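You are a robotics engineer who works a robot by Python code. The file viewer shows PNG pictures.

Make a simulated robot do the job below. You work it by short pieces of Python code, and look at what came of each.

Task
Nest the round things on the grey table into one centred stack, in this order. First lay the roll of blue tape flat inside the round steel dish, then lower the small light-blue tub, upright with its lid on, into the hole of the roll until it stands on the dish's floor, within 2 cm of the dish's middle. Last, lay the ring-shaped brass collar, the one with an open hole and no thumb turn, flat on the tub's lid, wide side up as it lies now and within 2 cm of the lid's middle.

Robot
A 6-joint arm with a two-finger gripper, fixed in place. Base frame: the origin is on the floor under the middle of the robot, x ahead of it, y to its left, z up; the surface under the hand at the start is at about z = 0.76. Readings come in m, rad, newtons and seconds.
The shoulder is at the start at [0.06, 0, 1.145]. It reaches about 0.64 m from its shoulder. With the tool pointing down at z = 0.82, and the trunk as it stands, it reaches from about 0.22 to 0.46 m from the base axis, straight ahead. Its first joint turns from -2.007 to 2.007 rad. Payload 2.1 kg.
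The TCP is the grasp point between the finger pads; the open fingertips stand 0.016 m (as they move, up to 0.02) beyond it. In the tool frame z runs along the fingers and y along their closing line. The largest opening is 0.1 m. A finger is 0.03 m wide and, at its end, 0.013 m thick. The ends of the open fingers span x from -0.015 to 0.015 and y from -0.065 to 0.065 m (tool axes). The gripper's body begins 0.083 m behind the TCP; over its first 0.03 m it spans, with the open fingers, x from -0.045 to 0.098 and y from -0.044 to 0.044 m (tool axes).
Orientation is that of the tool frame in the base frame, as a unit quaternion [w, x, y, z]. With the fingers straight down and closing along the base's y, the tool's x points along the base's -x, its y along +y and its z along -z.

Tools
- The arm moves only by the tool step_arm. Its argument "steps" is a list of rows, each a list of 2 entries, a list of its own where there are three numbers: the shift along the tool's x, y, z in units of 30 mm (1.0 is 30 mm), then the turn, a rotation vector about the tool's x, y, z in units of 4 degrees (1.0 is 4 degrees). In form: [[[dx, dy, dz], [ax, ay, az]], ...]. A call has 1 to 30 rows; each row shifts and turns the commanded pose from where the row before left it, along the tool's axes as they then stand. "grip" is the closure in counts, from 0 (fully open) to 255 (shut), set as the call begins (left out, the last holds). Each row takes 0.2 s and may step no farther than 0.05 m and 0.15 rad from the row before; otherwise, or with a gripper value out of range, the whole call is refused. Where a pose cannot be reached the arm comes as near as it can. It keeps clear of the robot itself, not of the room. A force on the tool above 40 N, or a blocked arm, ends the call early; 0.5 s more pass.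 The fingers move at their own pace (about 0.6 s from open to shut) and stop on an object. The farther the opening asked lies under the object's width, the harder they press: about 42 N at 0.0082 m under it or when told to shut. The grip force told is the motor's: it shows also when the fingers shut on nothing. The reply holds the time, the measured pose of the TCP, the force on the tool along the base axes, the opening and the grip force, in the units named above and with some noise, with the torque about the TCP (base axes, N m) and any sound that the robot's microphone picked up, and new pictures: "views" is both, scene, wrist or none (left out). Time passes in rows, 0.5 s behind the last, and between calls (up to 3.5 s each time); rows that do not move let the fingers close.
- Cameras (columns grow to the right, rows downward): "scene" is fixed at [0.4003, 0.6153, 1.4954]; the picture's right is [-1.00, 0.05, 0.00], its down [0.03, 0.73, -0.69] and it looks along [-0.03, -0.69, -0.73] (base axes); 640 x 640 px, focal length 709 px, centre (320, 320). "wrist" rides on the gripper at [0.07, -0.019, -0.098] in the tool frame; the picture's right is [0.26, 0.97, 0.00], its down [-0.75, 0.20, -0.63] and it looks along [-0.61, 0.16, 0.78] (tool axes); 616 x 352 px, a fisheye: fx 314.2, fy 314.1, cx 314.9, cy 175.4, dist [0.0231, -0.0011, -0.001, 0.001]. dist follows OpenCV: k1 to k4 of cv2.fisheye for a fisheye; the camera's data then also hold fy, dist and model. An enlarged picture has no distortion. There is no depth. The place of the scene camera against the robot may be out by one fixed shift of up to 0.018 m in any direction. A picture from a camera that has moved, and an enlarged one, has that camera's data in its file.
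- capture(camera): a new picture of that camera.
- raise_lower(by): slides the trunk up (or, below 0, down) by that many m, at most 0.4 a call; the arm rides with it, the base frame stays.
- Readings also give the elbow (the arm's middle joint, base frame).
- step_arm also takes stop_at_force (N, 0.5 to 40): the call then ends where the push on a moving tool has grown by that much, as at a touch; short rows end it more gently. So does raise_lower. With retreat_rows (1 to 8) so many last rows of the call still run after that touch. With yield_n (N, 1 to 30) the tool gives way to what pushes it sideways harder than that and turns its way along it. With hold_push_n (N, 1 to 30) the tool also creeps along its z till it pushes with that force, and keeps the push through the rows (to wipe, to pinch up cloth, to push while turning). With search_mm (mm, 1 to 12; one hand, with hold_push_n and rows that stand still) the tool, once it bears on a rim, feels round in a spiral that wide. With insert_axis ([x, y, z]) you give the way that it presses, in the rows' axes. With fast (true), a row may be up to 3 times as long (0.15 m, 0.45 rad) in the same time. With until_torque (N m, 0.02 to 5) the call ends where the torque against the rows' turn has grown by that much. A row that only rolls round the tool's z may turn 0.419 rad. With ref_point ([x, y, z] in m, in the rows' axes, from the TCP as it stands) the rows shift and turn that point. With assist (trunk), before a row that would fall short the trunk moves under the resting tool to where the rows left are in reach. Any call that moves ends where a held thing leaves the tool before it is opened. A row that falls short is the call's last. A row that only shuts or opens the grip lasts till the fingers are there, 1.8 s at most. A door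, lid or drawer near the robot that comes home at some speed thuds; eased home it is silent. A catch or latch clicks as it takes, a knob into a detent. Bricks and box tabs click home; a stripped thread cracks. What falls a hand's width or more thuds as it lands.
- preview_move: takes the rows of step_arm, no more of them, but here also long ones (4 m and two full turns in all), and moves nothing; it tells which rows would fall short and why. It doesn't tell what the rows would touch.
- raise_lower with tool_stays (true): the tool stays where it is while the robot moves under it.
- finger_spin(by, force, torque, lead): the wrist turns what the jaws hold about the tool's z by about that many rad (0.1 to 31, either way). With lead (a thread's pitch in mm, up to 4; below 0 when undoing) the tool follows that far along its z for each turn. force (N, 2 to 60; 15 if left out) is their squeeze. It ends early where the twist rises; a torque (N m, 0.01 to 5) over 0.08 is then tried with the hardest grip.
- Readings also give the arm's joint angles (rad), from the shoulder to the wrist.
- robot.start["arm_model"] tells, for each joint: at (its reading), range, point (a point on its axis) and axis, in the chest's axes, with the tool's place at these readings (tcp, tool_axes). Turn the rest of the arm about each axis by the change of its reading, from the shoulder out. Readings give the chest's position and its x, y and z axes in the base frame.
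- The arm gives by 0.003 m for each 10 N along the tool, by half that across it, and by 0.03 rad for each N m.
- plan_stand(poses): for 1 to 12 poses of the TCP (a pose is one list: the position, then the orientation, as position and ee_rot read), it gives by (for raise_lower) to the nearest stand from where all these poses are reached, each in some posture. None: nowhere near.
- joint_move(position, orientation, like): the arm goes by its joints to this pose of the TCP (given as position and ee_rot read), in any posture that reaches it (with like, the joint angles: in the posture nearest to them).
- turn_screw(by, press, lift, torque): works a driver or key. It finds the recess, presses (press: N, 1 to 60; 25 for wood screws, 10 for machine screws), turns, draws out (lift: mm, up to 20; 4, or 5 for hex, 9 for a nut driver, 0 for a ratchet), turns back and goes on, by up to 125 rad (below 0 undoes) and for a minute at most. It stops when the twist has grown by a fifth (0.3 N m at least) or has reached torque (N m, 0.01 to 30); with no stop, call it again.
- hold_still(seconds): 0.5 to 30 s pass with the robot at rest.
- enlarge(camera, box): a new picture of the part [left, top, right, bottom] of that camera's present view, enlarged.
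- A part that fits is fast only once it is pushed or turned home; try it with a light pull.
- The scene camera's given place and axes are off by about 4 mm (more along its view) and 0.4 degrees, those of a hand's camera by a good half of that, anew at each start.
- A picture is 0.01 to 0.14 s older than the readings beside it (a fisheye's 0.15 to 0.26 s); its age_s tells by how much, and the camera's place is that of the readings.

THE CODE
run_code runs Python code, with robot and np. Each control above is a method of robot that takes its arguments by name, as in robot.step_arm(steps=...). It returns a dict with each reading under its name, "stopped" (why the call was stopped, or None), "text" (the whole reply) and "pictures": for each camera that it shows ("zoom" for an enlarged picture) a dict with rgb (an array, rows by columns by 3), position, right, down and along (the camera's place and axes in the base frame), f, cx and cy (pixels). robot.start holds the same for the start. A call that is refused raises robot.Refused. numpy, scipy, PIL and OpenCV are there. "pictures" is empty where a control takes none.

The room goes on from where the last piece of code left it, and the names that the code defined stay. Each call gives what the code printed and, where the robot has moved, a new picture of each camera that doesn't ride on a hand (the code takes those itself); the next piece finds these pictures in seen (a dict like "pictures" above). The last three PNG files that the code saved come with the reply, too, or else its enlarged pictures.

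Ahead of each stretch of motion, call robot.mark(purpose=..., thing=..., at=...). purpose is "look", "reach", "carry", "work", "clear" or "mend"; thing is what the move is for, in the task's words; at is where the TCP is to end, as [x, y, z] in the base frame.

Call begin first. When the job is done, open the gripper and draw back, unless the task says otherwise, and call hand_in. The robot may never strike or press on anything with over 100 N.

Request:
begin()

```text
The code runs in /workdir/runs/start0.
time_s: 0.0
position: [0.3206, 0.0886, 1.0954]
ee_rot: [0.0, -0.001, 1.0, 0.0]
ft_force: [-0.1, 0.5, -0.5]
moment: [-0.01, -0.01, -0.01]
grip_width: 0.0999
gripper_force: 0.2
joint angles: [-0.326, 0.211, 0.0, 1.691, 0.0, 1.239, 0.325]
elbow: [0.1315, 0.0231, 1.3507]
trunk travel left (down, up): [-0.78, 0.21]
chest position: [-0.0007, -0.0001, 1.1444]
chest axes: [[1.0, 0.0004, 0.0], [-0.0004, 1.0, -0.0002], [0.0, 0.0002, 1.0]]
at 0 s; pictures: scene
```

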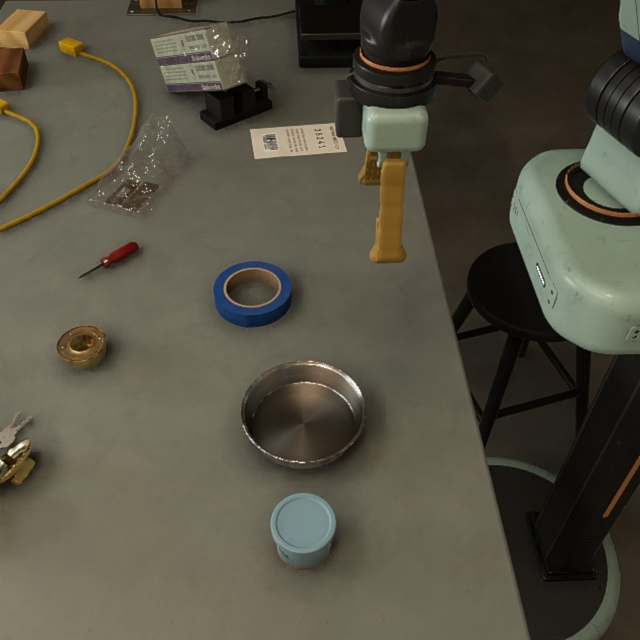

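```python
from PIL import Image
import cv2
print(robot.start.keys())
print(robot.start['text'])
print(robot.start['arm_model'])
for k,v in robot.start['pictures'].items():
    print(k,{a:b for a,b in v.items() if a!='rgb'})
w=robot.capture(camera='wrist')
print(w['text'])
W0=w['pictures']['wrist']
print({a:b for a,b in W0.items() if a!='rgb'})
Image.fromarray(W0['rgb']).resize((1232,704)).save('w0.png')
```

```text
dict_keys(['stopped', 'text', 'time_s', 'position', 'ee_rot', 'ft_force', 'moment', 'grip_width', 'gripper_force', 'joint angles', 'elbow', 'trunk travel left (down, up)', 'chest position', 'chest axes', 'pictures', 'arm_model'])
time_s: 0.0
position: [0.3206, 0.0886, 1.0954]
ee_rot: [0.0, -0.001, 1.0, 0.0]
ft_force: [-0.1, 0.5, -0.5]
moment: [-0.01, -0.01, -0.01]
grip_width: 0.0999
gripper_force: 0.2
joint angles: [-0.326, 0.211, 0.0, 1.691, 0.0, 1.239, 0.325]
elbow: [0.1315, 0.0231, 1.3507]
trunk travel left (down, up): [-0.78, 0.21]
chest position: [-0.0007, -0.0001, 1.1444]
chest axes: [[1.0, 0.0004, 0.0], [-0.0004, 1.0, -0.0002], [0.0, 0.0002, 1.0]]
{'at': [-0.32585, 0.21153, 0.0, 1.69087, -0.00017, 1.23936, 0.32498], 'range': [[-1.95477, 1.95477], [-0.31416, 2.70526], [0.0, 0.0], [0.03491, 2.56563], [-2.86234, 2.86234], [-2.00713, 2.00713], [-3.00197, 3.00197]], 'point': [[0.06, -0.0002, -0.1], [0.06, -0.0002, 0.0], [0.073, 0.0042, 0.0641], [0.1312, 0.0238, 0.2073], [0.1982, 0.0465, 0.2147], [0.321, 0.088, 0.1701], [0.321, 0.088, 0.1001]], 'axis': [[0.0, 0.0002, -1.0], [-0.3202, 0.9474, 0.0002], [0.0, 0.0, 0.0], [-0.3202, 0.9474, 0.0002], [0.8958, 0.3028, -0.3254], [-0.3202, 0.9473, 0.0], [0.0, 0.0, -1.0]], 'slides': [False, False, False, False, False, False, False], 'tcp': [0.321, 0.088, -0.0499], 'tool_axes': [[-1.0, -0.0009, 0.0], [-0.0009, 1.0, 0.0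], [0.0, 0.0, -1.0]]}
scene {'position': array([0.4003, 0.6153, 1.4954]), 'right': array([-0.9989,  0.0462,  0.    ]), 'down': array([ 0.0335,  0.7254, -0.6876]), 'along': array([-0.0317, -0.6868, -0.7261]), 'f': 709.2, 'cx': 320.0, 'cy': 320.0, 'age_s': 0.087}
wrist {'position': array([0.2502, 0.0698, 1.1928]), 'right': array([-0.2598,  0.9656, -0.0023]), 'down': array([0.7507, 0.2034, 0.6287]), 'along': array([ 0.6075,  0.1616, -0.7777]), 'f': 314.2, 'cx': 314.9, 'cy': 175.4, 'fy': 314.1, 'dist': array([ 0.0231, -0.0011, -0.001 ,  0.001 ]), 'model': 'fisheye', 'age_s': 0.25}
taken
{'position': array([0.2502, 0.0698, 1.1928]), 'right': array([-0.2598,  0.9656, -0.0023]), 'down': array([0.7507, 0.2034, 0.6287]), 'along': array([ 0.6075,  0.1616, -0.7777]), 'f': 314.2, 'cx': 314.9, 'cy': 175.4, 'fy': 314.1, 'dist': array([ 0.0231, -0.0011, -0.001 ,  0.001 ]), 'model': 'fisheye', 'age_s': 0.25}
at 0 s; pictures: w0.png
```

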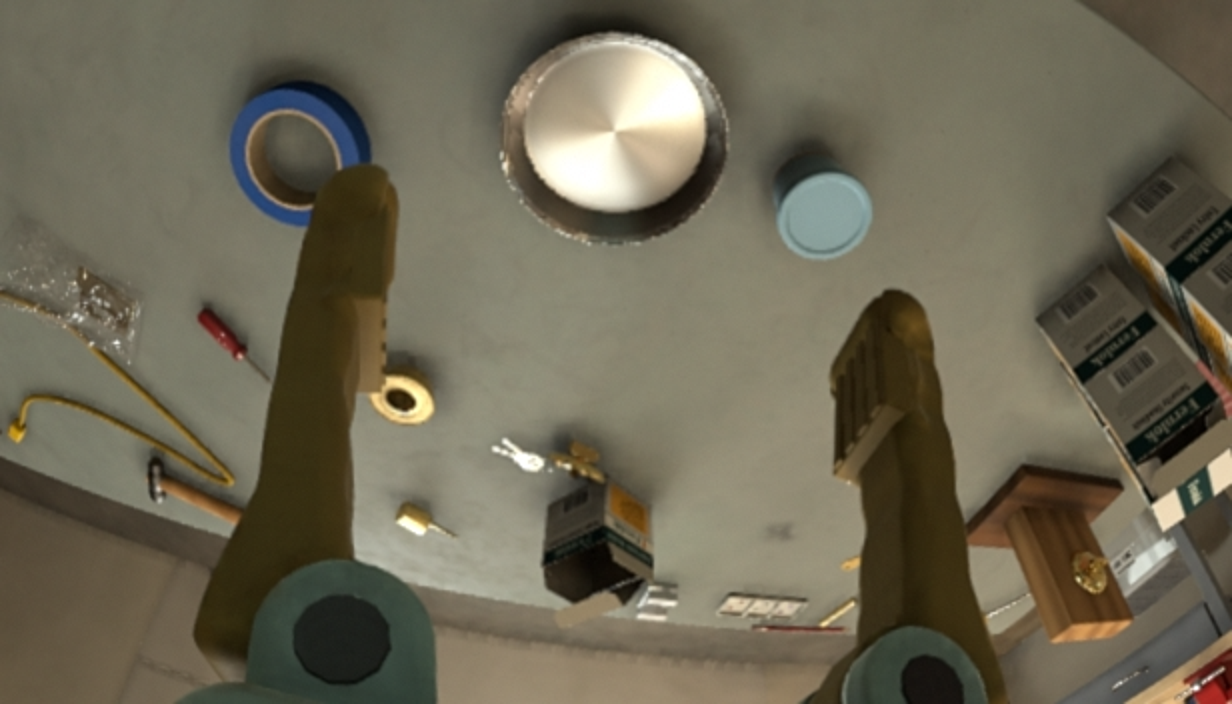

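```python
Z={}
for n,b in dict(tape=[198,238,308,348],dish=[230,340,380,490],tub=[250,475,360,585]).items():
    r=robot.enlarge(camera='scene',box=b)
    Z[n]=r['pictures']['zoom']
    print(n,Z[n]['rgb'].shape,{a:b for a,b in Z[n].items() if a!='rgb'})
    Image.fromarray(Z[n]['rgb']).save(n+'.png')
```

```text
tape (640, 640, 3) {'position': array([0.4003, 0.6153, 1.4954]), 'right': array([-0.9989,  0.0462,  0.    ]), 'down': array([ 0.0335,  0.7254, -0.6876]), 'along': array([-0.0317, -0.6868, -0.7261]), 'f': 4126.0, 'cx': 709.8, 'cy': 477.1, 'age_s': 0.087}
dish (640, 640, 3) {'position': array([0.4003, 0.6153, 1.4954]), 'right': array([-0.9989,  0.0462,  0.    ]), 'down': array([ 0.0335,  0.7254, -0.6876]), 'along': array([-0.0317, -0.6868, -0.7261]), 'f': 3025.7, 'cx': 384.0, 'cy': -85.3, 'age_s': 0.087}
tub (640, 640, 3) {'position': array([0.4003, 0.6153, 1.4954]), 'right': array([-0.9989,  0.0462,  0.    ]), 'down': array([ 0.0335,  0.7254, -0.6876]), 'along': array([-0.0317, -0.6868, -0.7261]), 'f': 4126.0, 'cx': 407.3, 'cy': -901.8, 'age_s': 0.087}
at 0 s; pictures: tape.png, dish.png, tub.png
```

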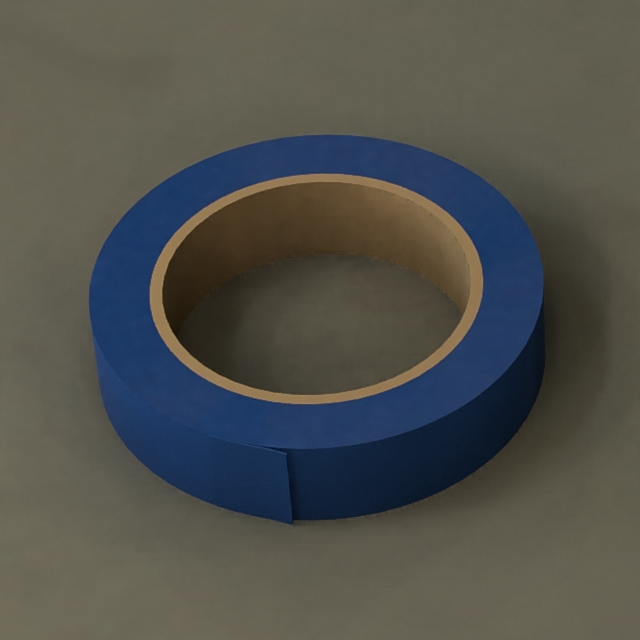

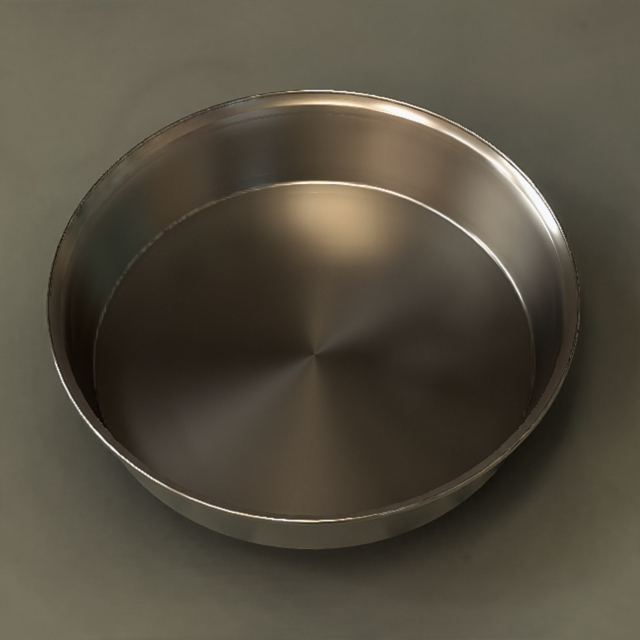

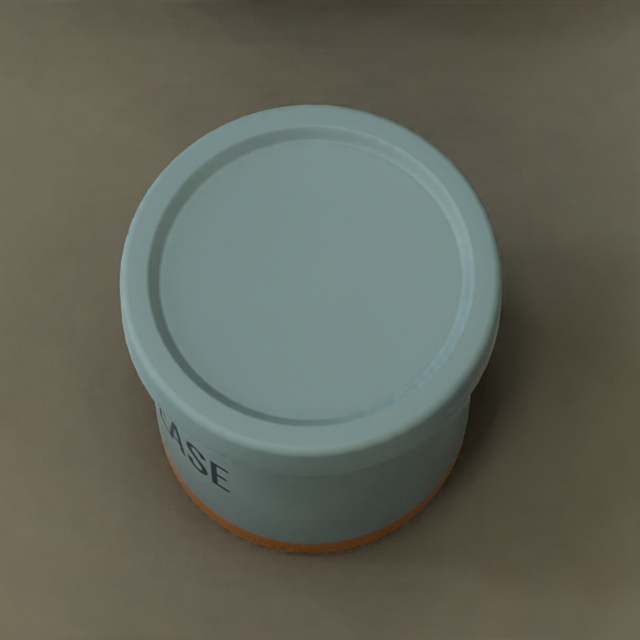

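```python
for n,c,b in [('collar','scene',[42,308,122,388]),('other','scene',[0,400,107,507]),('wcollar','wrist',[160,160,330,280])]:
    r=robot.enlarge(camera=c,box=b)
    Z[n]=r['pictures']['zoom']
    print(n,Z[n]['rgb'].shape,{a:b for a,b in Z[n].items() if a!='rgb'})
    Image.fromarray(Z[n]['rgb']).save(n+'.png')
```

```text
collar (640, 640, 3) {'position': array([0.4003, 0.6153, 1.4954]), 'right': array([-0.9989,  0.0462,  0.    ]), 'down': array([ 0.0335,  0.7254, -0.6876]), 'along': array([-0.0317, -0.6868, -0.7261]), 'f': 5673.3, 'cx': 2224.0, 'cy': 96.0, 'age_s': 0.087}
other (640, 640, 3) {'position': array([0.4003, 0.6153, 1.4954]), 'right': array([-0.9989,  0.0462,  0.    ]), 'down': array([ 0.0335,  0.7254, -0.6876]), 'along': array([-0.0317, -0.6868, -0.7261]), 'f': 4241.7, 'cx': 1914.0, 'cy': -478.5, 'age_s': 0.087}
wcollar (616, 616, 3) {'position': array([0.2502, 0.0698, 1.1928]), 'right': array([-0.2598,  0.9656, -0.0023]), 'down': array([0.7507, 0.2034, 0.6287]), 'along': array([ 0.6075,  0.1616, -0.7777]), 'f': 1019.0, 'cx': 565.3, 'cy': 143.9, 'age_s': 0.25}
at 0 s; pictures: collar.png, other.png, wcollar.png
```

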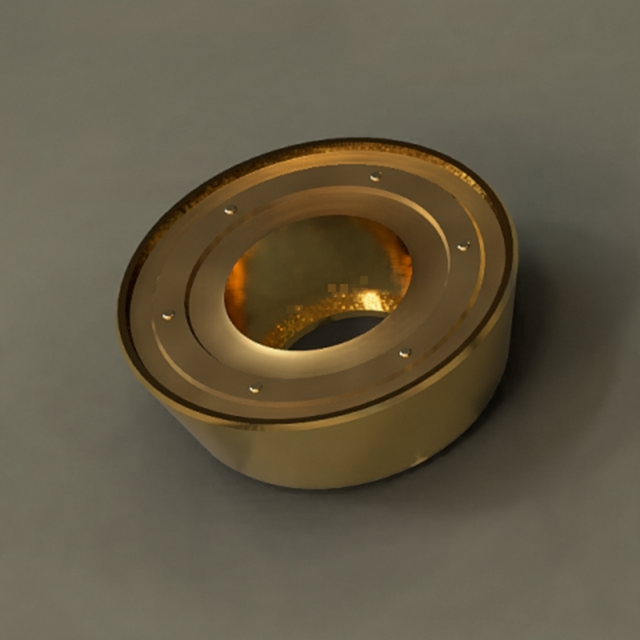

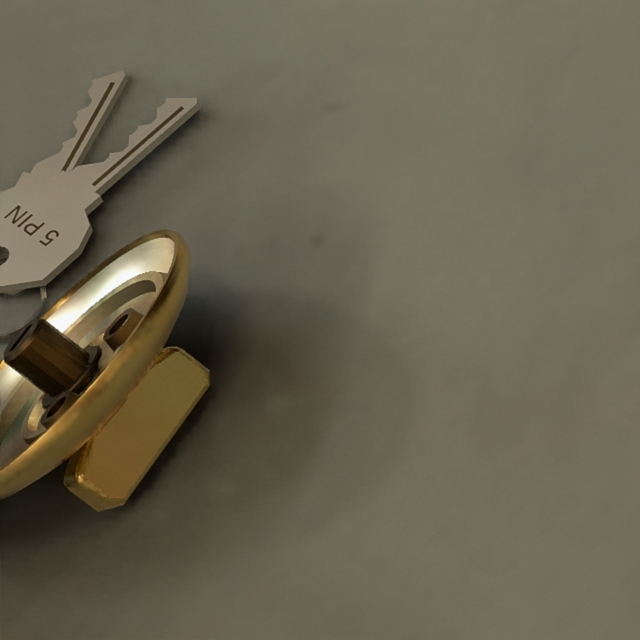

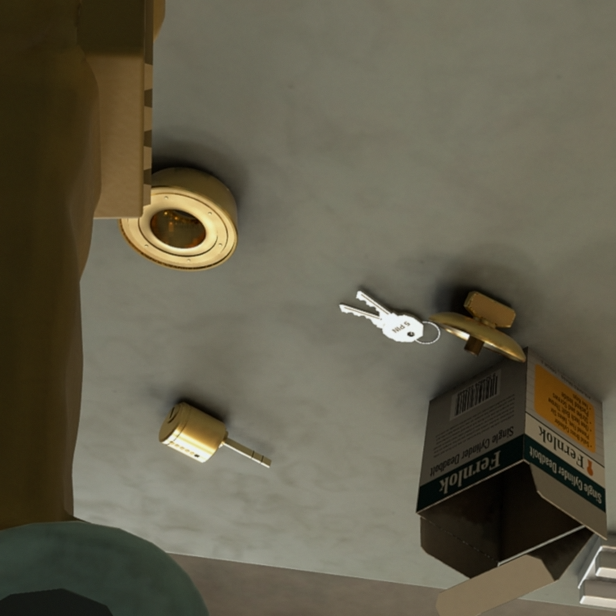

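```python
for n,c,b in [('wtape','wrist',[105,30,195,120]),('wdish','wrist',[243,5,373,135]),('wtub','wrist',[375,65,450,140])]:
    r=robot.enlarge(camera=c,box=b)
    Z[n]=r['pictures']['zoom']
    print(n,Z[n]['rgb'].shape,{a:b for a,b in Z[n].items() if a!='rgb'})
    Image.fromarray(Z[n]['rgb']).save(n+'.png')
Z['wcollar2']=robot.enlarge(camera='wrist',box=[170,165,230,225])['pictures']['zoom']
```

```text
wtape (616, 616, 3) {'position': array([0.2502, 0.0698, 1.1928]), 'right': array([-0.2598,  0.9656, -0.0023]), 'down': array([0.7507, 0.2034, 0.6287]), 'along': array([ 0.6075,  0.1616, -0.7777]), 'f': 1385.7, 'cx': 1175.5, 'cy': 844.6, 'age_s': 0.25}
wdish (616, 616, 3) {'position': array([0.2502, 0.0698, 1.1928]), 'right': array([-0.2598,  0.9656, -0.0023]), 'down': array([0.7507, 0.2034, 0.6287]), 'along': array([ 0.6075,  0.1616, -0.7777]), 'f': 1282.6, 'cx': 340.2, 'cy': 781.4, 'age_s': 0.25}
wtub (616, 616, 3) {'position': array([0.2502, 0.0698, 1.1928]), 'right': array([-0.2598,  0.9656, -0.0023]), 'down': array([0.7507, 0.2034, 0.6287]), 'along': array([ 0.6075,  0.1616, -0.7777]), 'f': 2185.1, 'cx': -424.8, 'cy': 857.9, 'age_s': 0.25}
at 0 s; pictures: wtape.png, wdish.png, wtub.png
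```

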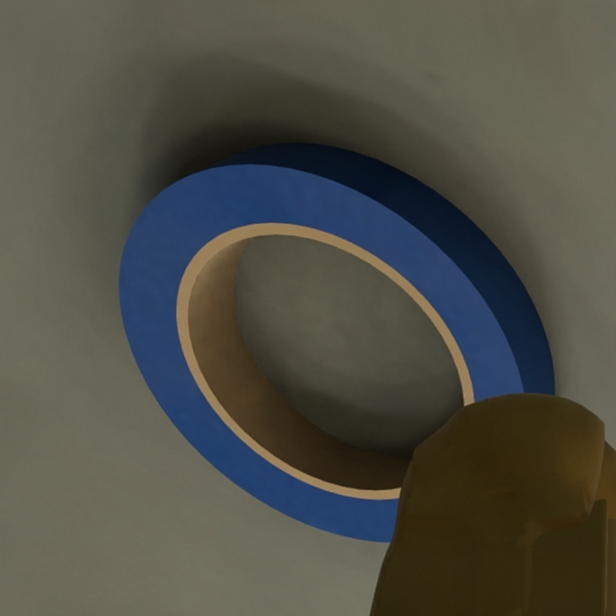

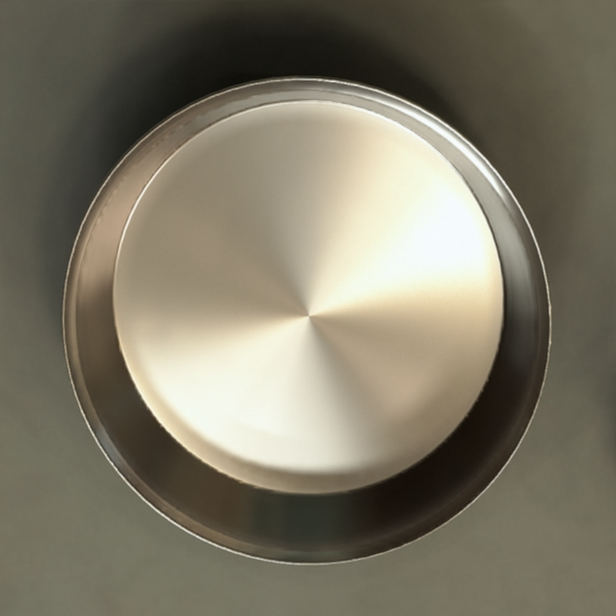

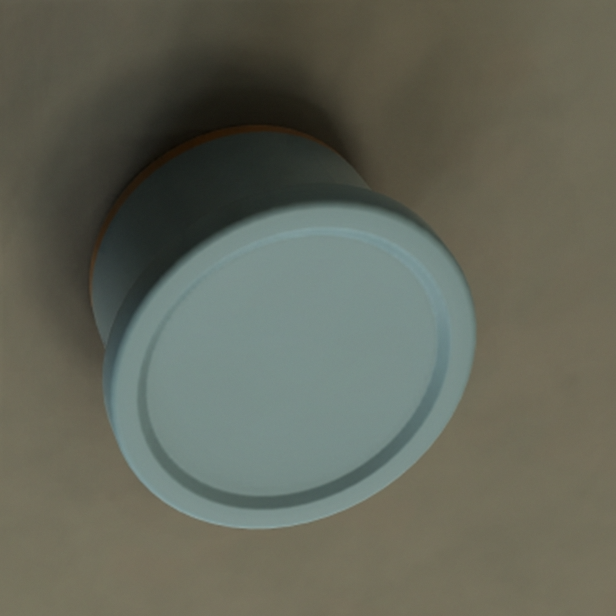

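```python
from scipy.optimize import least_squares
from scipy.spatial.transform import Rotation as Rot
from scipy.ndimage import map_coordinates, gaussian_filter
def ray(p,uv):
    uv=np.atleast_2d(np.array(uv,float))
    if p.get('model')=='fisheye':
        K=np.array([[p['f'],0,p['cx']],[0,p['fy'],p['cy']],[0,0,1]])
        n=cv2.fisheye.undistortPoints(uv.reshape(-1,1,2),K,np.array(p['dist'],float)).reshape(-1,2)
    else:
        n=(uv-[p['cx'],p['cy']])/p['f']
    d=n[:,:1]*p['right']+n[:,1:]*p['down']+p['along']
    return d/np.linalg.norm(d,axis=1,keepdims=True)
def plane(p,uv,z):
    d=ray(p,uv); t=(z-p['position'][2])/d[:,2]
    return p['position']+d*t[:,None]
def proj(p,P):
    P=np.atleast_2d(P)-p['position']
    c=np.linalg.solve(np.stack([p['right'],p['down'],p['along']],1),P.T).T
    n=c[:,:2]/c[:,2:]
    if p.get('model')=='fisheye':
        K=np.array([[p['f'],0,p['cx']],[0,p['fy'],p['cy']],[0,0,1]])
        return cv2.fisheye.distortPoints(n.reshape(-1,1,2),K,np.array(p['dist'],float)).reshape(-1,2)
    return n*p['f']+[p['cx'],p['cy']]
def cfit(P):
    A=np.c_[2*P[:,:2],np.ones(len(P))]; b=(P[:,:2]**2).sum(1)
    s=np.linalg.lstsq(A,b,rcond=None)[0]; r=np.sqrt(s[2]+s[0]**2+s[1]**2)
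    o=least_squares(lambda q:np.linalg.norm(P[:,:2]-q[:2],axis=1)-q[2],[s[0],s[1],r],loss='soft_l1',f_scale=0.0003)
    return np.r_[o.x,np.std(o.fun)]
def tri(obs):
    A=np.zeros((3,3));b=np.zeros(3)
    for p,uv in obs:
        d=ray(p,uv)[0];M=np.eye(3)-np.outer(d,d);A+=M;b+=M@p['position']
    X=np.linalg.solve(A,b)
    return X,[np.linalg.norm(np.cross(X-p['position'],ray(p,uv)[0])) for p,uv in obs]
np.set_printoptions(precision=4,suppress=True,linewidth=150)
print('dish centre',tri([(Z['dish'],(315,354)),(Z['wdish'],(309,316))]))
pts={
 ('tape','outer top'):[(90,295),(325,135),(544,280),(310,449),(150,407),(480,403),(160,186),(480,182)],
 ('tape','inner top'):[(163,290),(318,182),(470,285),(310,395)],
 ('tape','outer bot'):[(320,519),(150,467),(480,459),(220,506),(400,505)],
 ('tape','inner bot'):[(325,252),(200,301),(440,286),(260,263),(390,261)],
 ('wtape','outer top'):[(119,275),(250,164),(385,542),(523,390),(200,450),(400,217)],
 ('wtape','inner top'):[(188,312),(275,235),(465,400),(380,490)],
 ('wtape','inner bot'):[(235,290),(400,454),(285,391)],
 ('wtape','outer bot'):[(300,143),(554,380),(460,210)],
 ('dish','rim'):[(48,305),(315,90),(580,300),(315,522),(120,457),(500,462)],
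 ('dish','floor'):[(94,360),(315,182),(535,350),(150,243),(480,243)],
 ('wdish','rim'):[(63,320),(305,76),(551,325),(310,565)],
 ('wdish','floor'):[(113,295),(308,100),(504,295),(310,493)],
 ('tub','lid'):[(120,280),(312,104),(502,280),(310,457)],
 ('tub','lidin'):[(148,275),(312,127),(474,275),(310,426)],
 ('tub','bot'):[(310,553),(180,482),(445,480),(240,537),(380,537)],
 ('wtub','lid'):[(320,203),(476,330),(258,528),(108,400)],
 ('wtub','lidin'):[(325,227),(449,335),(262,509),(137,400)],
 ('wtub','bot'):[(255,124),(89,285),(150,166),(330,148)],
}
for (n,l),uv in pts.items():
    print(n,l)
    for z in (0.75,0.76,0.77,0.785,0.80,0.815):
        print('   ',z,cfit(plane(Z[n],uv,z)))
Image.fromarray(Z['wcollar2']['rgb']).save('a.png')
```

```text
dish centre (array([0.3967, 0.0974, 0.7611]), [np.float64(2.2105516074244048e-05), np.float64(2.2105516074285993e-05)])
tape outer top
    0.75 [ 0.4666 -0.1626  0.0589  0.0009]
    0.76 [ 0.4657 -0.1521  0.0581  0.0009]
    0.77 [ 0.4648 -0.1417  0.0573  0.0009]
    0.785 [ 0.4635 -0.126   0.0561  0.0009]
    0.8 [ 0.4622 -0.1104  0.055   0.0009]
    0.815 [ 0.4608 -0.0947  0.0538  0.0009]
tape inner top
    0.75 [ 0.4668 -0.163   0.0399  0.    ]
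    0.76 [ 0.4659 -0.1526  0.0394  0.    ]
    0.77 [ 0.465  -0.1421  0.0388  0.    ]
    0.785 [ 0.4637 -0.1265  0.038   0.    ]
    0.8 [ 0.4623 -0.1108  0.0372  0.    ]
    0.815 [ 0.461  -0.0951  0.0364  0.    ]
tape outer bot
    0.75 [ 0.4654 -0.1334  0.0536  0.0001]
    0.76 [ 0.4645 -0.1234  0.0528  0.0001]
    0.77 [ 0.4637 -0.1134  0.0521  0.0001]
    0.785 [ 0.4624 -0.0983  0.051   0.0001]
    0.8 [ 0.461  -0.0832  0.05    0.0001]
    0.815 [ 0.4597 -0.0681  0.0489  0.0001]
tape inner bot
    0.75 [ 0.465  -0.137   0.0387  0.0002]
    0.76 [ 0.4641 -0.1269  0.0382  0.0002]
    0.77 [ 0.4632 -0.1168  0.0377  0.0002]
    0.785 [ 0.4619 -0.1017  0.0369  0.0002]
    0.8 [ 0.4606 -0.0866  0.0361  0.0002]
    0.815 [ 0.4593 -0.0714  0.0353  0.0002]
wtape outer top
    0.75 [ 0.4773 -0.1525  0.0608  0.0003]
    0.76 [ 0.4721 -0.1475  0.0594  0.0003]
    0.77 [ 0.467  -0.1425  0.0581  0.0003]
    0.785 [ 0.4593 -0.1349  0.056   0.0003]
    0.8 [ 0.4516 -0.1274  0.0539  0.0003]
    0.815 [ 0.4439 -0.1199  0.0519  0.0003]
wtape inner top
    0.75 [ 0.4774 -0.1524  0.0415  0.0002]
    0.76 [ 0.4723 -0.1473  0.0405  0.0002]
    0.77 [ 0.4672 -0.1423  0.0396  0.0002]
    0.785 [ 0.4595 -0.1348  0.0382  0.0002]
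    0.8 [ 0.4518 -0.1273  0.0368  0.0002]
    0.815 [ 0.4441 -0.1197  0.0354  0.0002]
wtape inner bot
    0.75 [ 0.4607 -0.137   0.041   0.    ]
    0.76 [ 0.456  -0.1324  0.0401  0.    ]
    0.77 [ 0.4512 -0.1277  0.0392  0.    ]
    0.785 [ 0.4441 -0.1207  0.0378  0.    ]
    0.8 [ 0.437  -0.1137  0.0364  0.    ]
    0.815 [ 0.4298 -0.1067  0.035   0.    ]
wtape outer bot
    0.75 [ 0.464  -0.1396  0.0571  0.    ]
    0.76 [ 0.4592 -0.1348  0.0558  0.    ]
    0.77 [ 0.4543 -0.1301  0.0545  0.    ]
    0.785 [ 0.4471 -0.123   0.0526  0.    ]
    0.8 [ 0.4398 -0.1159  0.0506  0.    ]
    0.815 [ 0.4326 -0.1088  0.0487  0.    ]
dish rim
    0.75 [0.3961 0.0673 0.0806 0.0003]
    0.76 [0.3962 0.0747 0.0795 0.0003]
    0.77 [0.3962 0.082  0.0784 0.0003]
    0.785 [0.3963 0.093  0.0768 0.0003]
    0.8 [0.3964 0.1041 0.0752 0.0003]
    0.815 [0.3965 0.1151 0.0736 0.0003]
dish floor
    0.75 [0.3969 0.0901 0.0658 0.0002]
    0.76 [0.397  0.0971 0.0649 0.0002]
    0.77 [0.397  0.1042 0.064  0.0002]
    0.785 [0.3971 0.1147 0.0627 0.0002]
    0.8 [0.3971 0.1253 0.0613 0.0002]
    0.815 [0.3972 0.1359 0.06   0.0002]
wdish rim
    0.75 [0.412  0.1004 0.0848 0.0002]
    0.76 [0.4084 0.0997 0.0829 0.0002]
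    0.77 [0.4047 0.0991 0.081  0.0002]
    0.785 [0.3992 0.098  0.0781 0.0002]
    0.8 [0.3938 0.097  0.0752 0.0002]
    0.815 [0.3883 0.0959 0.0723 0.0002]
wdish floor
    0.75 [0.4002 0.098  0.0666 0.0002]
    0.76 [0.3968 0.0973 0.0651 0.0002]
    0.77 [0.3935 0.0967 0.0636 0.0002]
    0.785 [0.3884 0.0957 0.0613 0.0002]
    0.8 [0.3833 0.0948 0.0591 0.0002]
    0.815 [0.3782 0.0938 0.0568 0.0002]
tub lid
    0.75 [0.4012 0.2265 0.0374 0.    ]
    0.76 [0.4012 0.2317 0.0369 0.    ]
    0.77 [0.4012 0.2369 0.0364 0.    ]
    0.785 [0.4012 0.2448 0.0357 0.    ]
    0.8 [0.4012 0.2526 0.0349 0.    ]
    0.815 [0.4011 0.2604 0.0342 0.    ]
tub lidin
    0.75 [0.4012 0.226  0.0318 0.0001]
    0.76 [0.4012 0.2312 0.0314 0.0001]
    0.77 [0.4012 0.2364 0.031  0.0001]
    0.785 [0.4012 0.2443 0.0304 0.0001]
    0.8 [0.4012 0.2521 0.0297 0.0001]
    0.815 [0.4011 0.2599 0.0291 0.0001]
tub bot
    0.75 [0.4017 0.2534 0.0293 0.    ]
    0.76 [0.4017 0.2583 0.0289 0.    ]
    0.77 [0.4016 0.2632 0.0285 0.    ]
    0.785 [0.4016 0.2704 0.0279 0.    ]
    0.8 [0.4016 0.2777 0.0274 0.    ]
    0.815 [0.4016 0.285  0.0268 0.    ]
wtub lid
    0.75 [0.422  0.2784 0.0394 0.0003]
    0.76 [0.4181 0.2737 0.0385 0.0003]
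    0.77 [0.4142 0.269  0.0376 0.0003]
    0.785 [0.4084 0.2619 0.0363 0.0003]
    0.8 [0.4026 0.2549 0.0349 0.0003]
    0.815 [0.3968 0.2478 0.0336 0.0003]
wtub lidin
    0.75 [0.4221 0.2788 0.0338 0.0001]
    0.76 [0.4182 0.2741 0.033  0.0001]
    0.77 [0.4143 0.2694 0.0323 0.0001]
    0.785 [0.4085 0.2623 0.0311 0.0001]
    0.8 [0.4027 0.2552 0.03   0.0001]
    0.815 [0.3968 0.2481 0.0288 0.0001]
wtub bot
    0.75 [0.4019 0.2543 0.0297 0.0002]
    0.76 [0.3985 0.2501 0.0291 0.0002]
    0.77 [0.395  0.246  0.0284 0.0002]
    0.785 [0.3899 0.2397 0.0274 0.0002]
    0.8 [0.3848 0.2335 0.0264 0.0002]
    0.815 [0.3796 0.2272 0.0254 0.0002]
at 0 s; pictures: a.png
```

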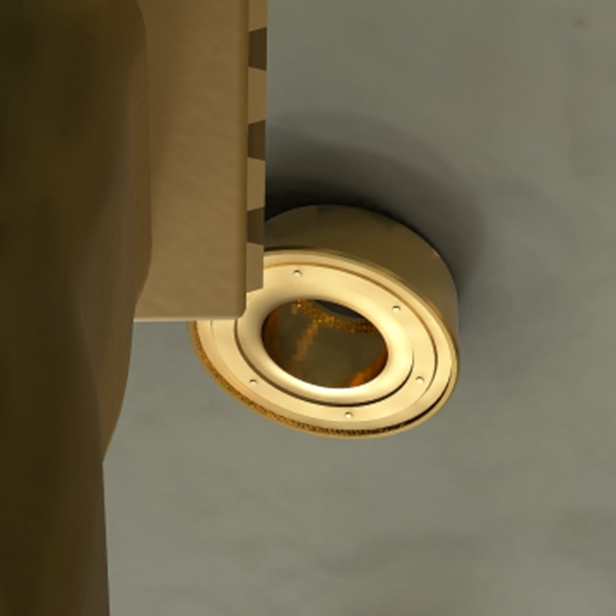

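```python
def circ(c,r,z,a=None):
    if a is None: a=np.linspace(0,2*np.pi,120,endpoint=False)
    return np.c_[c[0]+r*np.cos(a),c[1]+r*np.sin(a),np.full(len(a),z)]
def edges(p,c,r,z,a=None,w=6,minimum=3,sign=0):
    if a is None: a=np.linspace(0,2*np.pi,90,endpoint=False)
    im=gaussian_filter(p['rgb'].astype(float),(1,1,0))
    u=proj(p,circ(c,r,z,a)); t=proj(p,circ(c,r,z,a+1e-3))-u
    n=np.c_[t[:,1],-t[:,0]]; n/=np.linalg.norm(n,axis=1,keepdims=True)
    o=proj(p,circ(c,r+1e-4,z,a))-u; n*=np.sign((n*o).sum(1))[:,None]
    s=np.arange(-w,w+.01,.25); out=[]
    for ui,ni in zip(u,n):
        q=ui+s[:,None]*ni
        if q.min()<1 or q[:,0].max()>im.shape[1]-2 or q[:,1].max()>im.shape[0]-2: continue
        v=np.stack([map_coordinates(im[...,k],[q[:,1],q[:,0]],order=1) for k in range(3)],1)
        G=np.gradient(v,axis=0)*4
        g=np.linalg.norm(G,axis=1) if sign==0 else sign*G.sum(1)/1.7
        g=gaussian_filter(g,2)
        k=g.argmax()
        if g[k]>minimum and 0<k<len(s)-1: out.append(q[k])
    return np.array(out)
def show(p,sets,fn):
    im=p['rgb'].copy()
    for S,col in zip(sets,[(255,0,0),(0,255,0),(255,255,0),(0,255,255),(255,0,255),(255,255,255)]*3):
        for q in S: cv2.circle(im,(int(round(q[0])),int(round(q[1]))),1,col,-1)
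    if fn: Image.fromarray(im).save(fn)
    return im
pts[('collar','top')]=[(116,320),(360,138),(519,250),(270,431),(200,195),(430,385)]
pts[('collar','hole')]=[(224,295),(340,215),(412,268),(295,351)]
pts[('collar','bot')]=[(315,489),(225,462),(430,459),(495,395)]
pts[('wcollar2','top')]=[(188,325),(360,439),(461,370),(300,248),(240,402),(410,288)]
pts[('wcollar2','hole')]=[(262,335),(315,299),(388,352),(338,388)]
pts[('wcollar2','bot')]=[(320,204),(400,224),(452,275),(275,213)]
pts[('dish','bot')]=[(315,549),(200,525),(420,528),(150,492),(480,486)]
for k in list(pts)[-7:]:
    print(k)
    for z in (0.74,0.75,0.76,0.77,0.785):
        print('   ',z,cfit(plane(Z[k[0]],pts[k],z)))
E={}
for k,uv in pts.items():
    p=Z[k[0]]; z=0.77
    f=cfit(plane(p,uv,z))
    if 'bot' in k[1] or k==('dish','floor'):
        P=plane(p,uv,z); an=np.arctan2(P[:,1]-f[1],P[:,0]-f[0]); m=np.angle(np.exp(1j*an).sum()); d=np.angle(np.exp(1j*(an-m)))
        a=m+np.linspace(d.min(),d.max(),40)
    else: a=None
    for w in (6,3):
        e=edges(p,f[:2],f[2],z,a,w=w,minimum=1.0); f=cfit(plane(p,e,z))
    P=plane(p,e,z); res=np.abs(np.linalg.norm(P[:,:2]-f[:2],axis=1)-f[2])
    E[k]=e[res<0.0005]
ims=[cv2.resize(show(Z[n],[E[k] for k in E if k[0]==n],None),(480,480),interpolation=cv2.INTER_AREA) for n in ['tape','dish','tub','collar','wtape','wdish','wtub','wcollar2']]
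Image.fromarray(np.vstack([np.hstack(ims[:4]),np.hstack(ims[4:])])).save('a.png')
```

```text
('collar', 'top')
    0.74 [ 0.7078 -0.0695  0.0347  0.0005]
    0.75 [ 0.7037 -0.0604  0.0343  0.0005]
    0.76 [ 0.6997 -0.0513  0.0338  0.0005]
    0.77 [ 0.6956 -0.0423  0.0334  0.0004]
    0.785 [ 0.6895 -0.0287  0.0327  0.0004]
('collar', 'hole')
    0.74 [ 0.708  -0.0693  0.0162  0.0001]
    0.75 [ 0.7039 -0.0602  0.016   0.0001]
    0.76 [ 0.6999 -0.0512  0.0158  0.0001]
    0.77 [ 0.6958 -0.0421  0.0156  0.0001]
    0.785 [ 0.6897 -0.0285  0.0153  0.0001]
('collar', 'bot')
    0.74 [ 0.6983 -0.0481  0.0269  0.0001]
    0.75 [ 0.6943 -0.0393  0.0266  0.0001]
    0.76 [ 0.6904 -0.0305  0.0262  0.0001]
    0.77 [ 0.6865 -0.0218  0.0259  0.0001]
    0.785 [ 0.6805 -0.0086  0.0253  0.0001]
('wcollar2', 'top')
    0.74 [ 0.7319 -0.0478  0.0359  0.0003]
    0.75 [ 0.7213 -0.0452  0.0351  0.0003]
    0.76 [ 0.7107 -0.0426  0.0343  0.0003]
    0.77 [ 0.7    -0.04    0.0335  0.0003]
    0.785 [ 0.6841 -0.0361  0.0323  0.0003]
('wcollar2', 'hole')
    0.74 [ 0.7308 -0.0478  0.0167  0.    ]
    0.75 [ 0.7202 -0.0452  0.0163  0.    ]
    0.76 [ 0.7096 -0.0426  0.016   0.    ]
    0.77 [ 0.699  -0.04    0.0156  0.    ]
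    0.785 [ 0.6831 -0.0361  0.015   0.    ]
('wcollar2', 'bot')
    0.74 [ 0.7075 -0.0425  0.0288  0.    ]
    0.75 [ 0.6974 -0.04    0.0282  0.    ]
    0.76 [ 0.6873 -0.0375  0.0275  0.    ]
    0.77 [ 0.6772 -0.0351  0.0269  0.    ]
    0.785 [ 0.662  -0.0313  0.0259  0.    ]
('dish', 'bot')
    0.74 [0.3967 0.0832 0.0672 0.0002]
    0.75 [0.3968 0.0903 0.0664 0.0002]
    0.76 [0.3968 0.0973 0.0655 0.0002]
    0.77 [0.3969 0.1044 0.0646 0.0002]
    0.785 [0.3969 0.1149 0.0632 0.0002]
at 0 s; pictures: a.png
```

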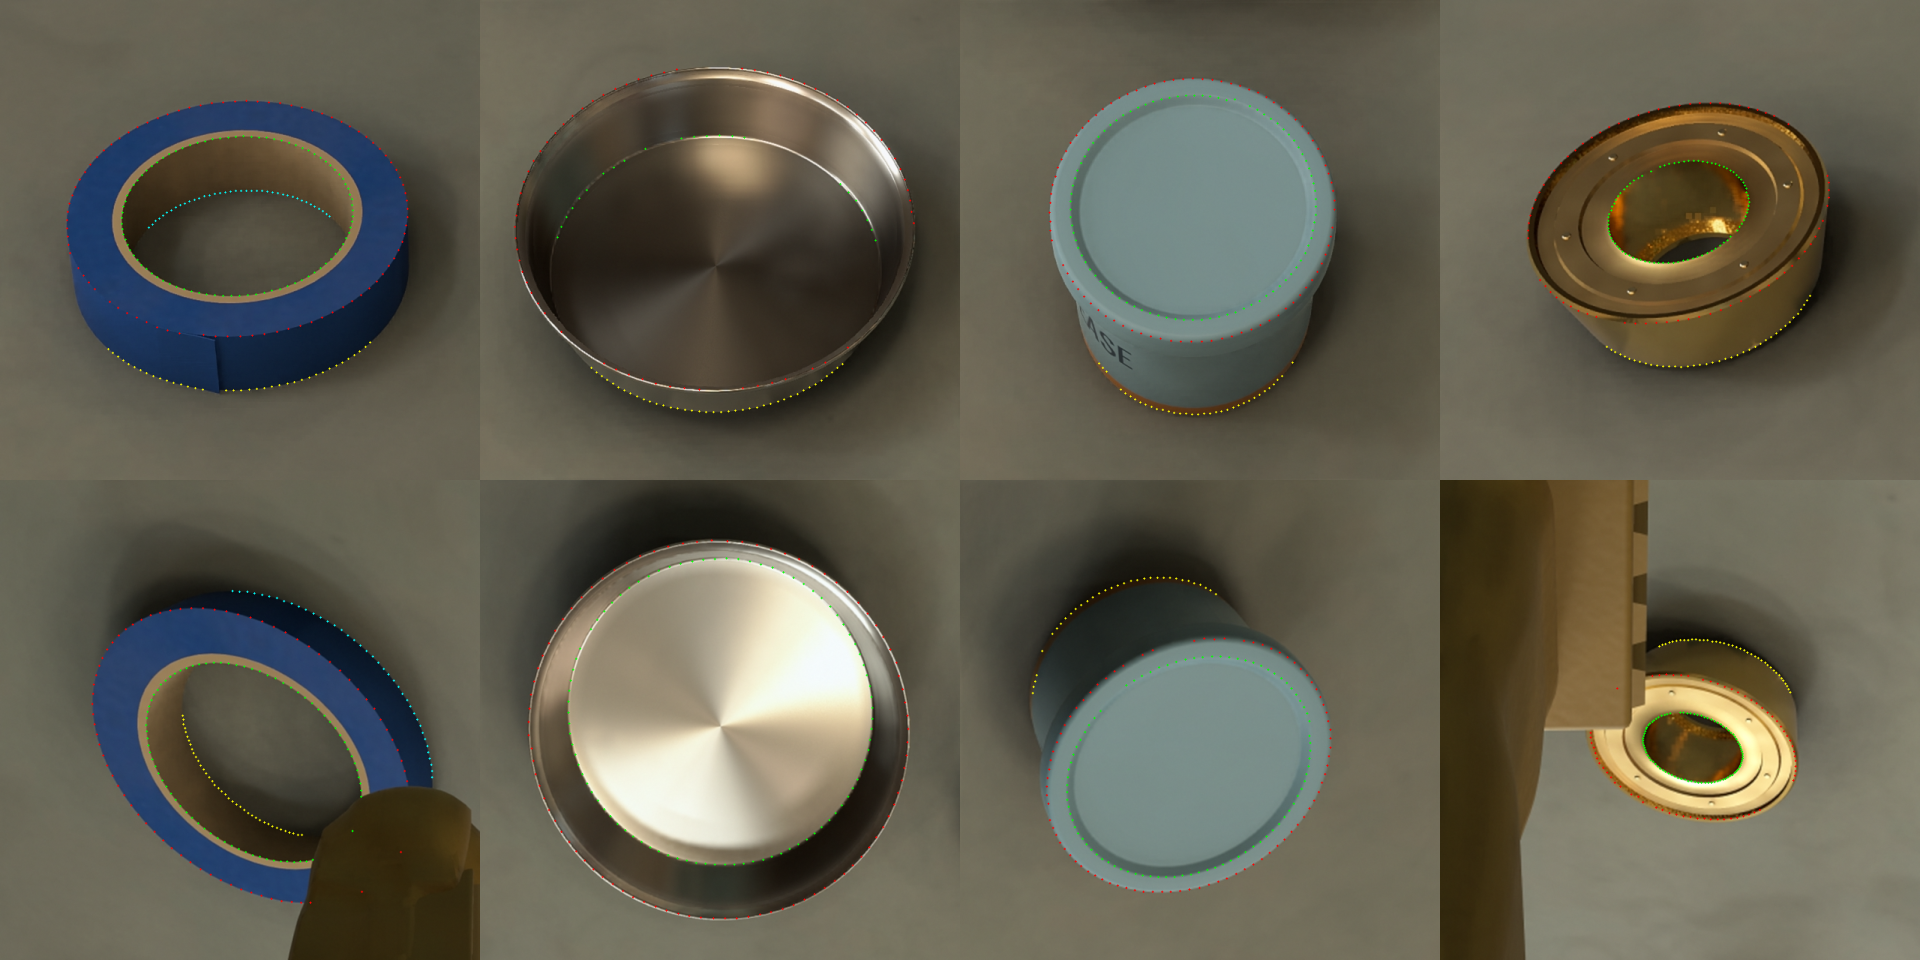

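```python
def adj(p,dt,dr):
    R=Rot.from_rotvec(dr); q=dict(p); q['position']=p['position']+dt
    for k in ('right','down','along'): q[k]=R.apply(p[k])
    return q
init=dict(zt=.75,tape_x=.465,tape_y=-.141,tape_ro=.057,tape_ri=.039,tape_z=.773,dish_x=.397,dish_y=.097,dish_rr=.076,dish_zr=.792,dish_rf=.065,dish_zf=.761,
 tub_x=.402,tub_y=.254,tub_rl=.035,tub_zl=.80,tub_ri=.03,tub_zi=.803,tub_rb=.0295,collar_x=.695,collar_y=-.04,collar_rt=.033,collar_zt=.773,collar_rh=.0155,collar_zh=.772,collar_rb=.027)
names=list(init)
M={('tape','outer top'):('tape_ro','tape_z'),('tape','inner top'):('tape_ri','tape_z'),('tape','outer bot'):('tape_ro','zt'),('tape','inner bot'):('tape_ri','zt'),
('dish','rim'):('dish_rr','dish_zr'),('dish','floor'):('dish_rf','dish_zf'),('tub','lid'):('tub_rl','tub_zl'),('tub','lidin'):('tub_ri','tub_zi'),('tub','bot'):('tub_rb','zt'),
('collar','top'):('collar_rt','collar_zt'),('collar','hole'):('collar_rh','collar_zh'),('collar','bot'):('collar_rb','zt')}
def res(x):
    d=dict(zip(names,x)); c=x[len(names):]; out=[]
    for (n,l),e in E.items():
        o=n.lstrip('w').rstrip('2')
        if (o,l) not in M: continue
        p=adj(Z[n],c[6:9],c[9:12]) if n[0]=='w' else adj(Z[n],c[0:3],c[3:6])
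        r,z=M[(o,l)]
        P=plane(p,e,d[z]); out.append((np.hypot(P[:,0]-d[o+'_x'],P[:,1]-d[o+'_y'])-d[r])/0.0006)
    out+= [c[0:3]/0.01,c[3:6]/0.005,c[6:9]/0.002,c[9:12]/0.003]
    return np.concatenate(out)
o=least_squares(res,np.r_[list(init.values()),np.zeros(12)],x_scale=0.001)
sd=np.sqrt(np.diag(np.linalg.inv(o.jac.T@o.jac)))
for n,v,s in zip(names,o.x,sd): print(n,round(v,4),round(s,4))
print(o.x[len(names):],np.std(o.fun))
G=dict(zip(names,o.x)); CAM=o.x[len(names):]
```

```text
zt 0.7859 0.0072
tape_x 0.4483 0.0038
tape_y -0.1194 0.0041
tape_ro 0.0528 0.0009
tape_ri 0.0358 0.0006
tape_z 0.8095 0.0068
dish_x 0.3858 0.0029
dish_y 0.0983 0.0021
dish_rr 0.0703 0.0012
dish_zr 0.8254 0.0066
dish_rf 0.0596 0.001
dish_zf 0.7975 0.007
tub_x 0.3906 0.003
tub_y 0.243 0.0032
tub_rl 0.0321 0.0005
tub_zl 0.8344 0.0064
tub_ri 0.0276 0.0005
tub_zi 0.835 0.0064
tub_rb 0.0269 0.0005
collar_x 0.6609 0.007
collar_y -0.027 0.003
collar_rt 0.0303 0.0005
collar_zt 0.8086 0.0068
collar_rh 0.0143 0.0002
collar_zh 0.8083 0.0068
collar_rb 0.0236 0.0004
[-0.0042 -0.0356 -0.0179 -0.0014  0.0089 -0.0022  0.0002  0.0014  0.0007  0.0047 -0.0024  0.0011] 0.40772082200576354
at 0 s; pictures: none, as the robot has not moved
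```

```python
def res(x):
    d=dict(zip(names,x)); c=x[len(names):]; out=[]
    for (n,l),e in E.items():
        o=n.lstrip('w').rstrip('0123456789')
        if (o,l) not in M: continue
        p=adj(Z[n],c[6:9],c[9:12]) if n[0]=='w' else adj(Z[n],c[0:3],c[3:6])
        r,z=M[(o,l)]
        P=plane(p,e,d[z]); out.append((np.hypot(P[:,0]-d[o+'_x'],P[:,1]-d[o+'_y'])-d[r])/np.linalg.norm(P-p['position'],axis=1)/0.001)
    out+= [c[0:3]/0.01,c[3:6]/0.005,c[6:9]/0.002,c[9:12]/0.003]
    return np.concatenate(out)
o=least_squares(res,np.r_[list(init.values()),np.zeros(12)],x_scale=0.001)
sd=np.sqrt(np.diag(np.linalg.inv(o.jac.T@o.jac)))
for n,v,s in zip(names,o.x,sd): print(n,round(v,4),round(s,4))
print(o.x[len(names):],np.std(o.fun))
G=dict(zip(names,o.x)); CAM=o.x[len(names):]
Z['fing']=robot.enlarge(camera='scene',box=[315,140,445,270])['pictures']['zoom']
tcp=np.array(robot.start['position'])
Pf=[tcp+[dx,dy,-0.016] for dx in(-.015,.015) for dy in (-.063,-.05,.05,.063)]
show(Z['fing'],[proj(Z['fing'],Pf),proj(adj(Z['fing'],CAM[:3],CAM[3:6]),Pf)],'a.png');
```

```text
zt 0.7567 0.0074
tape_x 0.4616 0.0039
tape_y -0.1346 0.0042
tape_ro 0.0565 0.0009
tape_ri 0.0384 0.0006
tape_z 0.7818 0.0071
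dish_x 0.3946 0.003
dish_y 0.0985 0.0021
dish_rr 0.0751 0.0012
dish_zr 0.7987 0.0068
dish_rf 0.0638 0.001
dish_zf 0.7693 0.0072
tub_x 0.3998 0.0031
tub_y 0.2532 0.0033
tub_rl 0.0342 0.0005
tub_zl 0.8086 0.0066
tub_ri 0.0295 0.0005
tub_zi 0.8091 0.0066
tub_rb 0.0287 0.0005
collar_x 0.689 0.0072
collar_y -0.0355 0.0031
collar_rt 0.0321 0.0005
collar_zt 0.781 0.0071
collar_rh 0.0153 0.0003
collar_zh 0.7806 0.0071
collar_rb 0.0252 0.0005
[ 0.0051 -0.0016  0.0002 -0.0022  0.0086 -0.002  -0.0002  0.0001 -0.      0.0039 -0.0019  0.001 ] 0.35725696858851824
at 0 s; pictures: a.png
```

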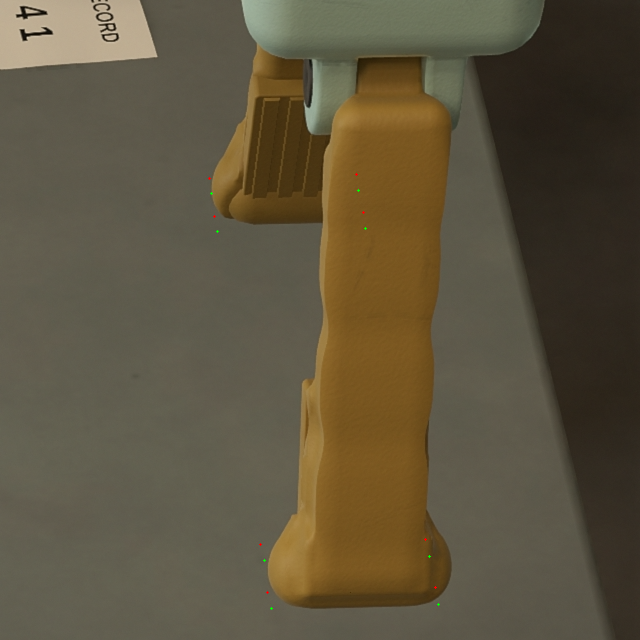

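```python
S0=robot.start['pictures']['scene']
print('table edge',plane(S0,[(411,150),(455,335),(527,638)],.757))
for z in (1.04,1.0,.95,.9): print('chest',z,plane(S0,[(520,165),(512,215),(560,330),(590,352)],z)[:,:2].ravel())
def Rtool(yaw,tilt=0):
    # yaw deg about base z from the start attitude; tilt leans the fingers toward the tool's +x (camera side)
    return Rot.from_euler('z',yaw,degrees=True)*Rot.from_matrix(np.diag([-1.,1,-1]))*Rot.from_euler('y',tilt,degrees=True)
def quat(R):
    q=R.as_quat(); return [float(q[3]),float(q[0]),float(q[1]),float(q[2])]
def Rq(q): return Rot.from_quat([q[1],q[2],q[3],q[0]])
print(Rtool(180,65).as_matrix())
for tilt in (55,60,63,66,70):
  for yaw in (170,177,184):
    r=robot.plan_stand(poses=[[.684,-.0355,.78]+quat(Rtool(yaw,tilt))])
    print(tilt,yaw,r['text'])
print(robot.plan_stand(poses=[[.414,-.135,.788]+quat(Rtool(90)),[.352,.098,.80]+quat(Rtool(90)),[.40,.253,.806]+quat(Rtool(90))])['text'])
a=robot.enlarge(camera='wrist',box=[385,135,505,255])['pictures']['zoom'];Z['wf1']=a
b=robot.enlarge(camera='wrist',box=[110,75,240,205])['pictures']['zoom'];Z['wf2']=b
Image.fromarray(np.hstack([b['rgb'],a['rgb']])).save('a.png')
Image.fromarray(robot.enlarge(camera='scene',box=[310,0,520,210])['pictures']['zoom']['rgb']).save('b.png')
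```

```text
table edge [[ 0.1794 -0.5092  0.757 ]
 [ 0.1798 -0.0454  0.757 ]
 [ 0.1803  0.3668  0.757 ]]
chest 1.04 [ 0.1467 -0.043   0.1763  0.0451  0.1718  0.2062  0.1534  0.2325]
chest 1.0 [ 0.1244 -0.1008  0.1566 -0.005   0.1517  0.1703  0.1317  0.1988]
chest 0.95 [ 0.0965 -0.173   0.132  -0.0676  0.1266  0.1254  0.1046  0.1568]
chest 0.9 [ 0.0687 -0.2453  0.1074 -0.1302  0.1015  0.0805  0.0775  0.1148]
[[ 0.4226 -0.      0.9063]
 [-0.     -1.     -0.    ]
 [ 0.9063 -0.     -0.4226]]
55 170 by: None
55 177 by: None
55 184 by: None
60 170 by: None
60 177 by: None
60 184 by: None
63 170 by: None
63 177 by: None
63 184 by: None
66 170 by: None
66 177 by: None
66 184 by: None
70 170 by: None
70 177 by: None
70 184 by: None
by: None
at 0 s; pictures: scene, a.png, b.png
```

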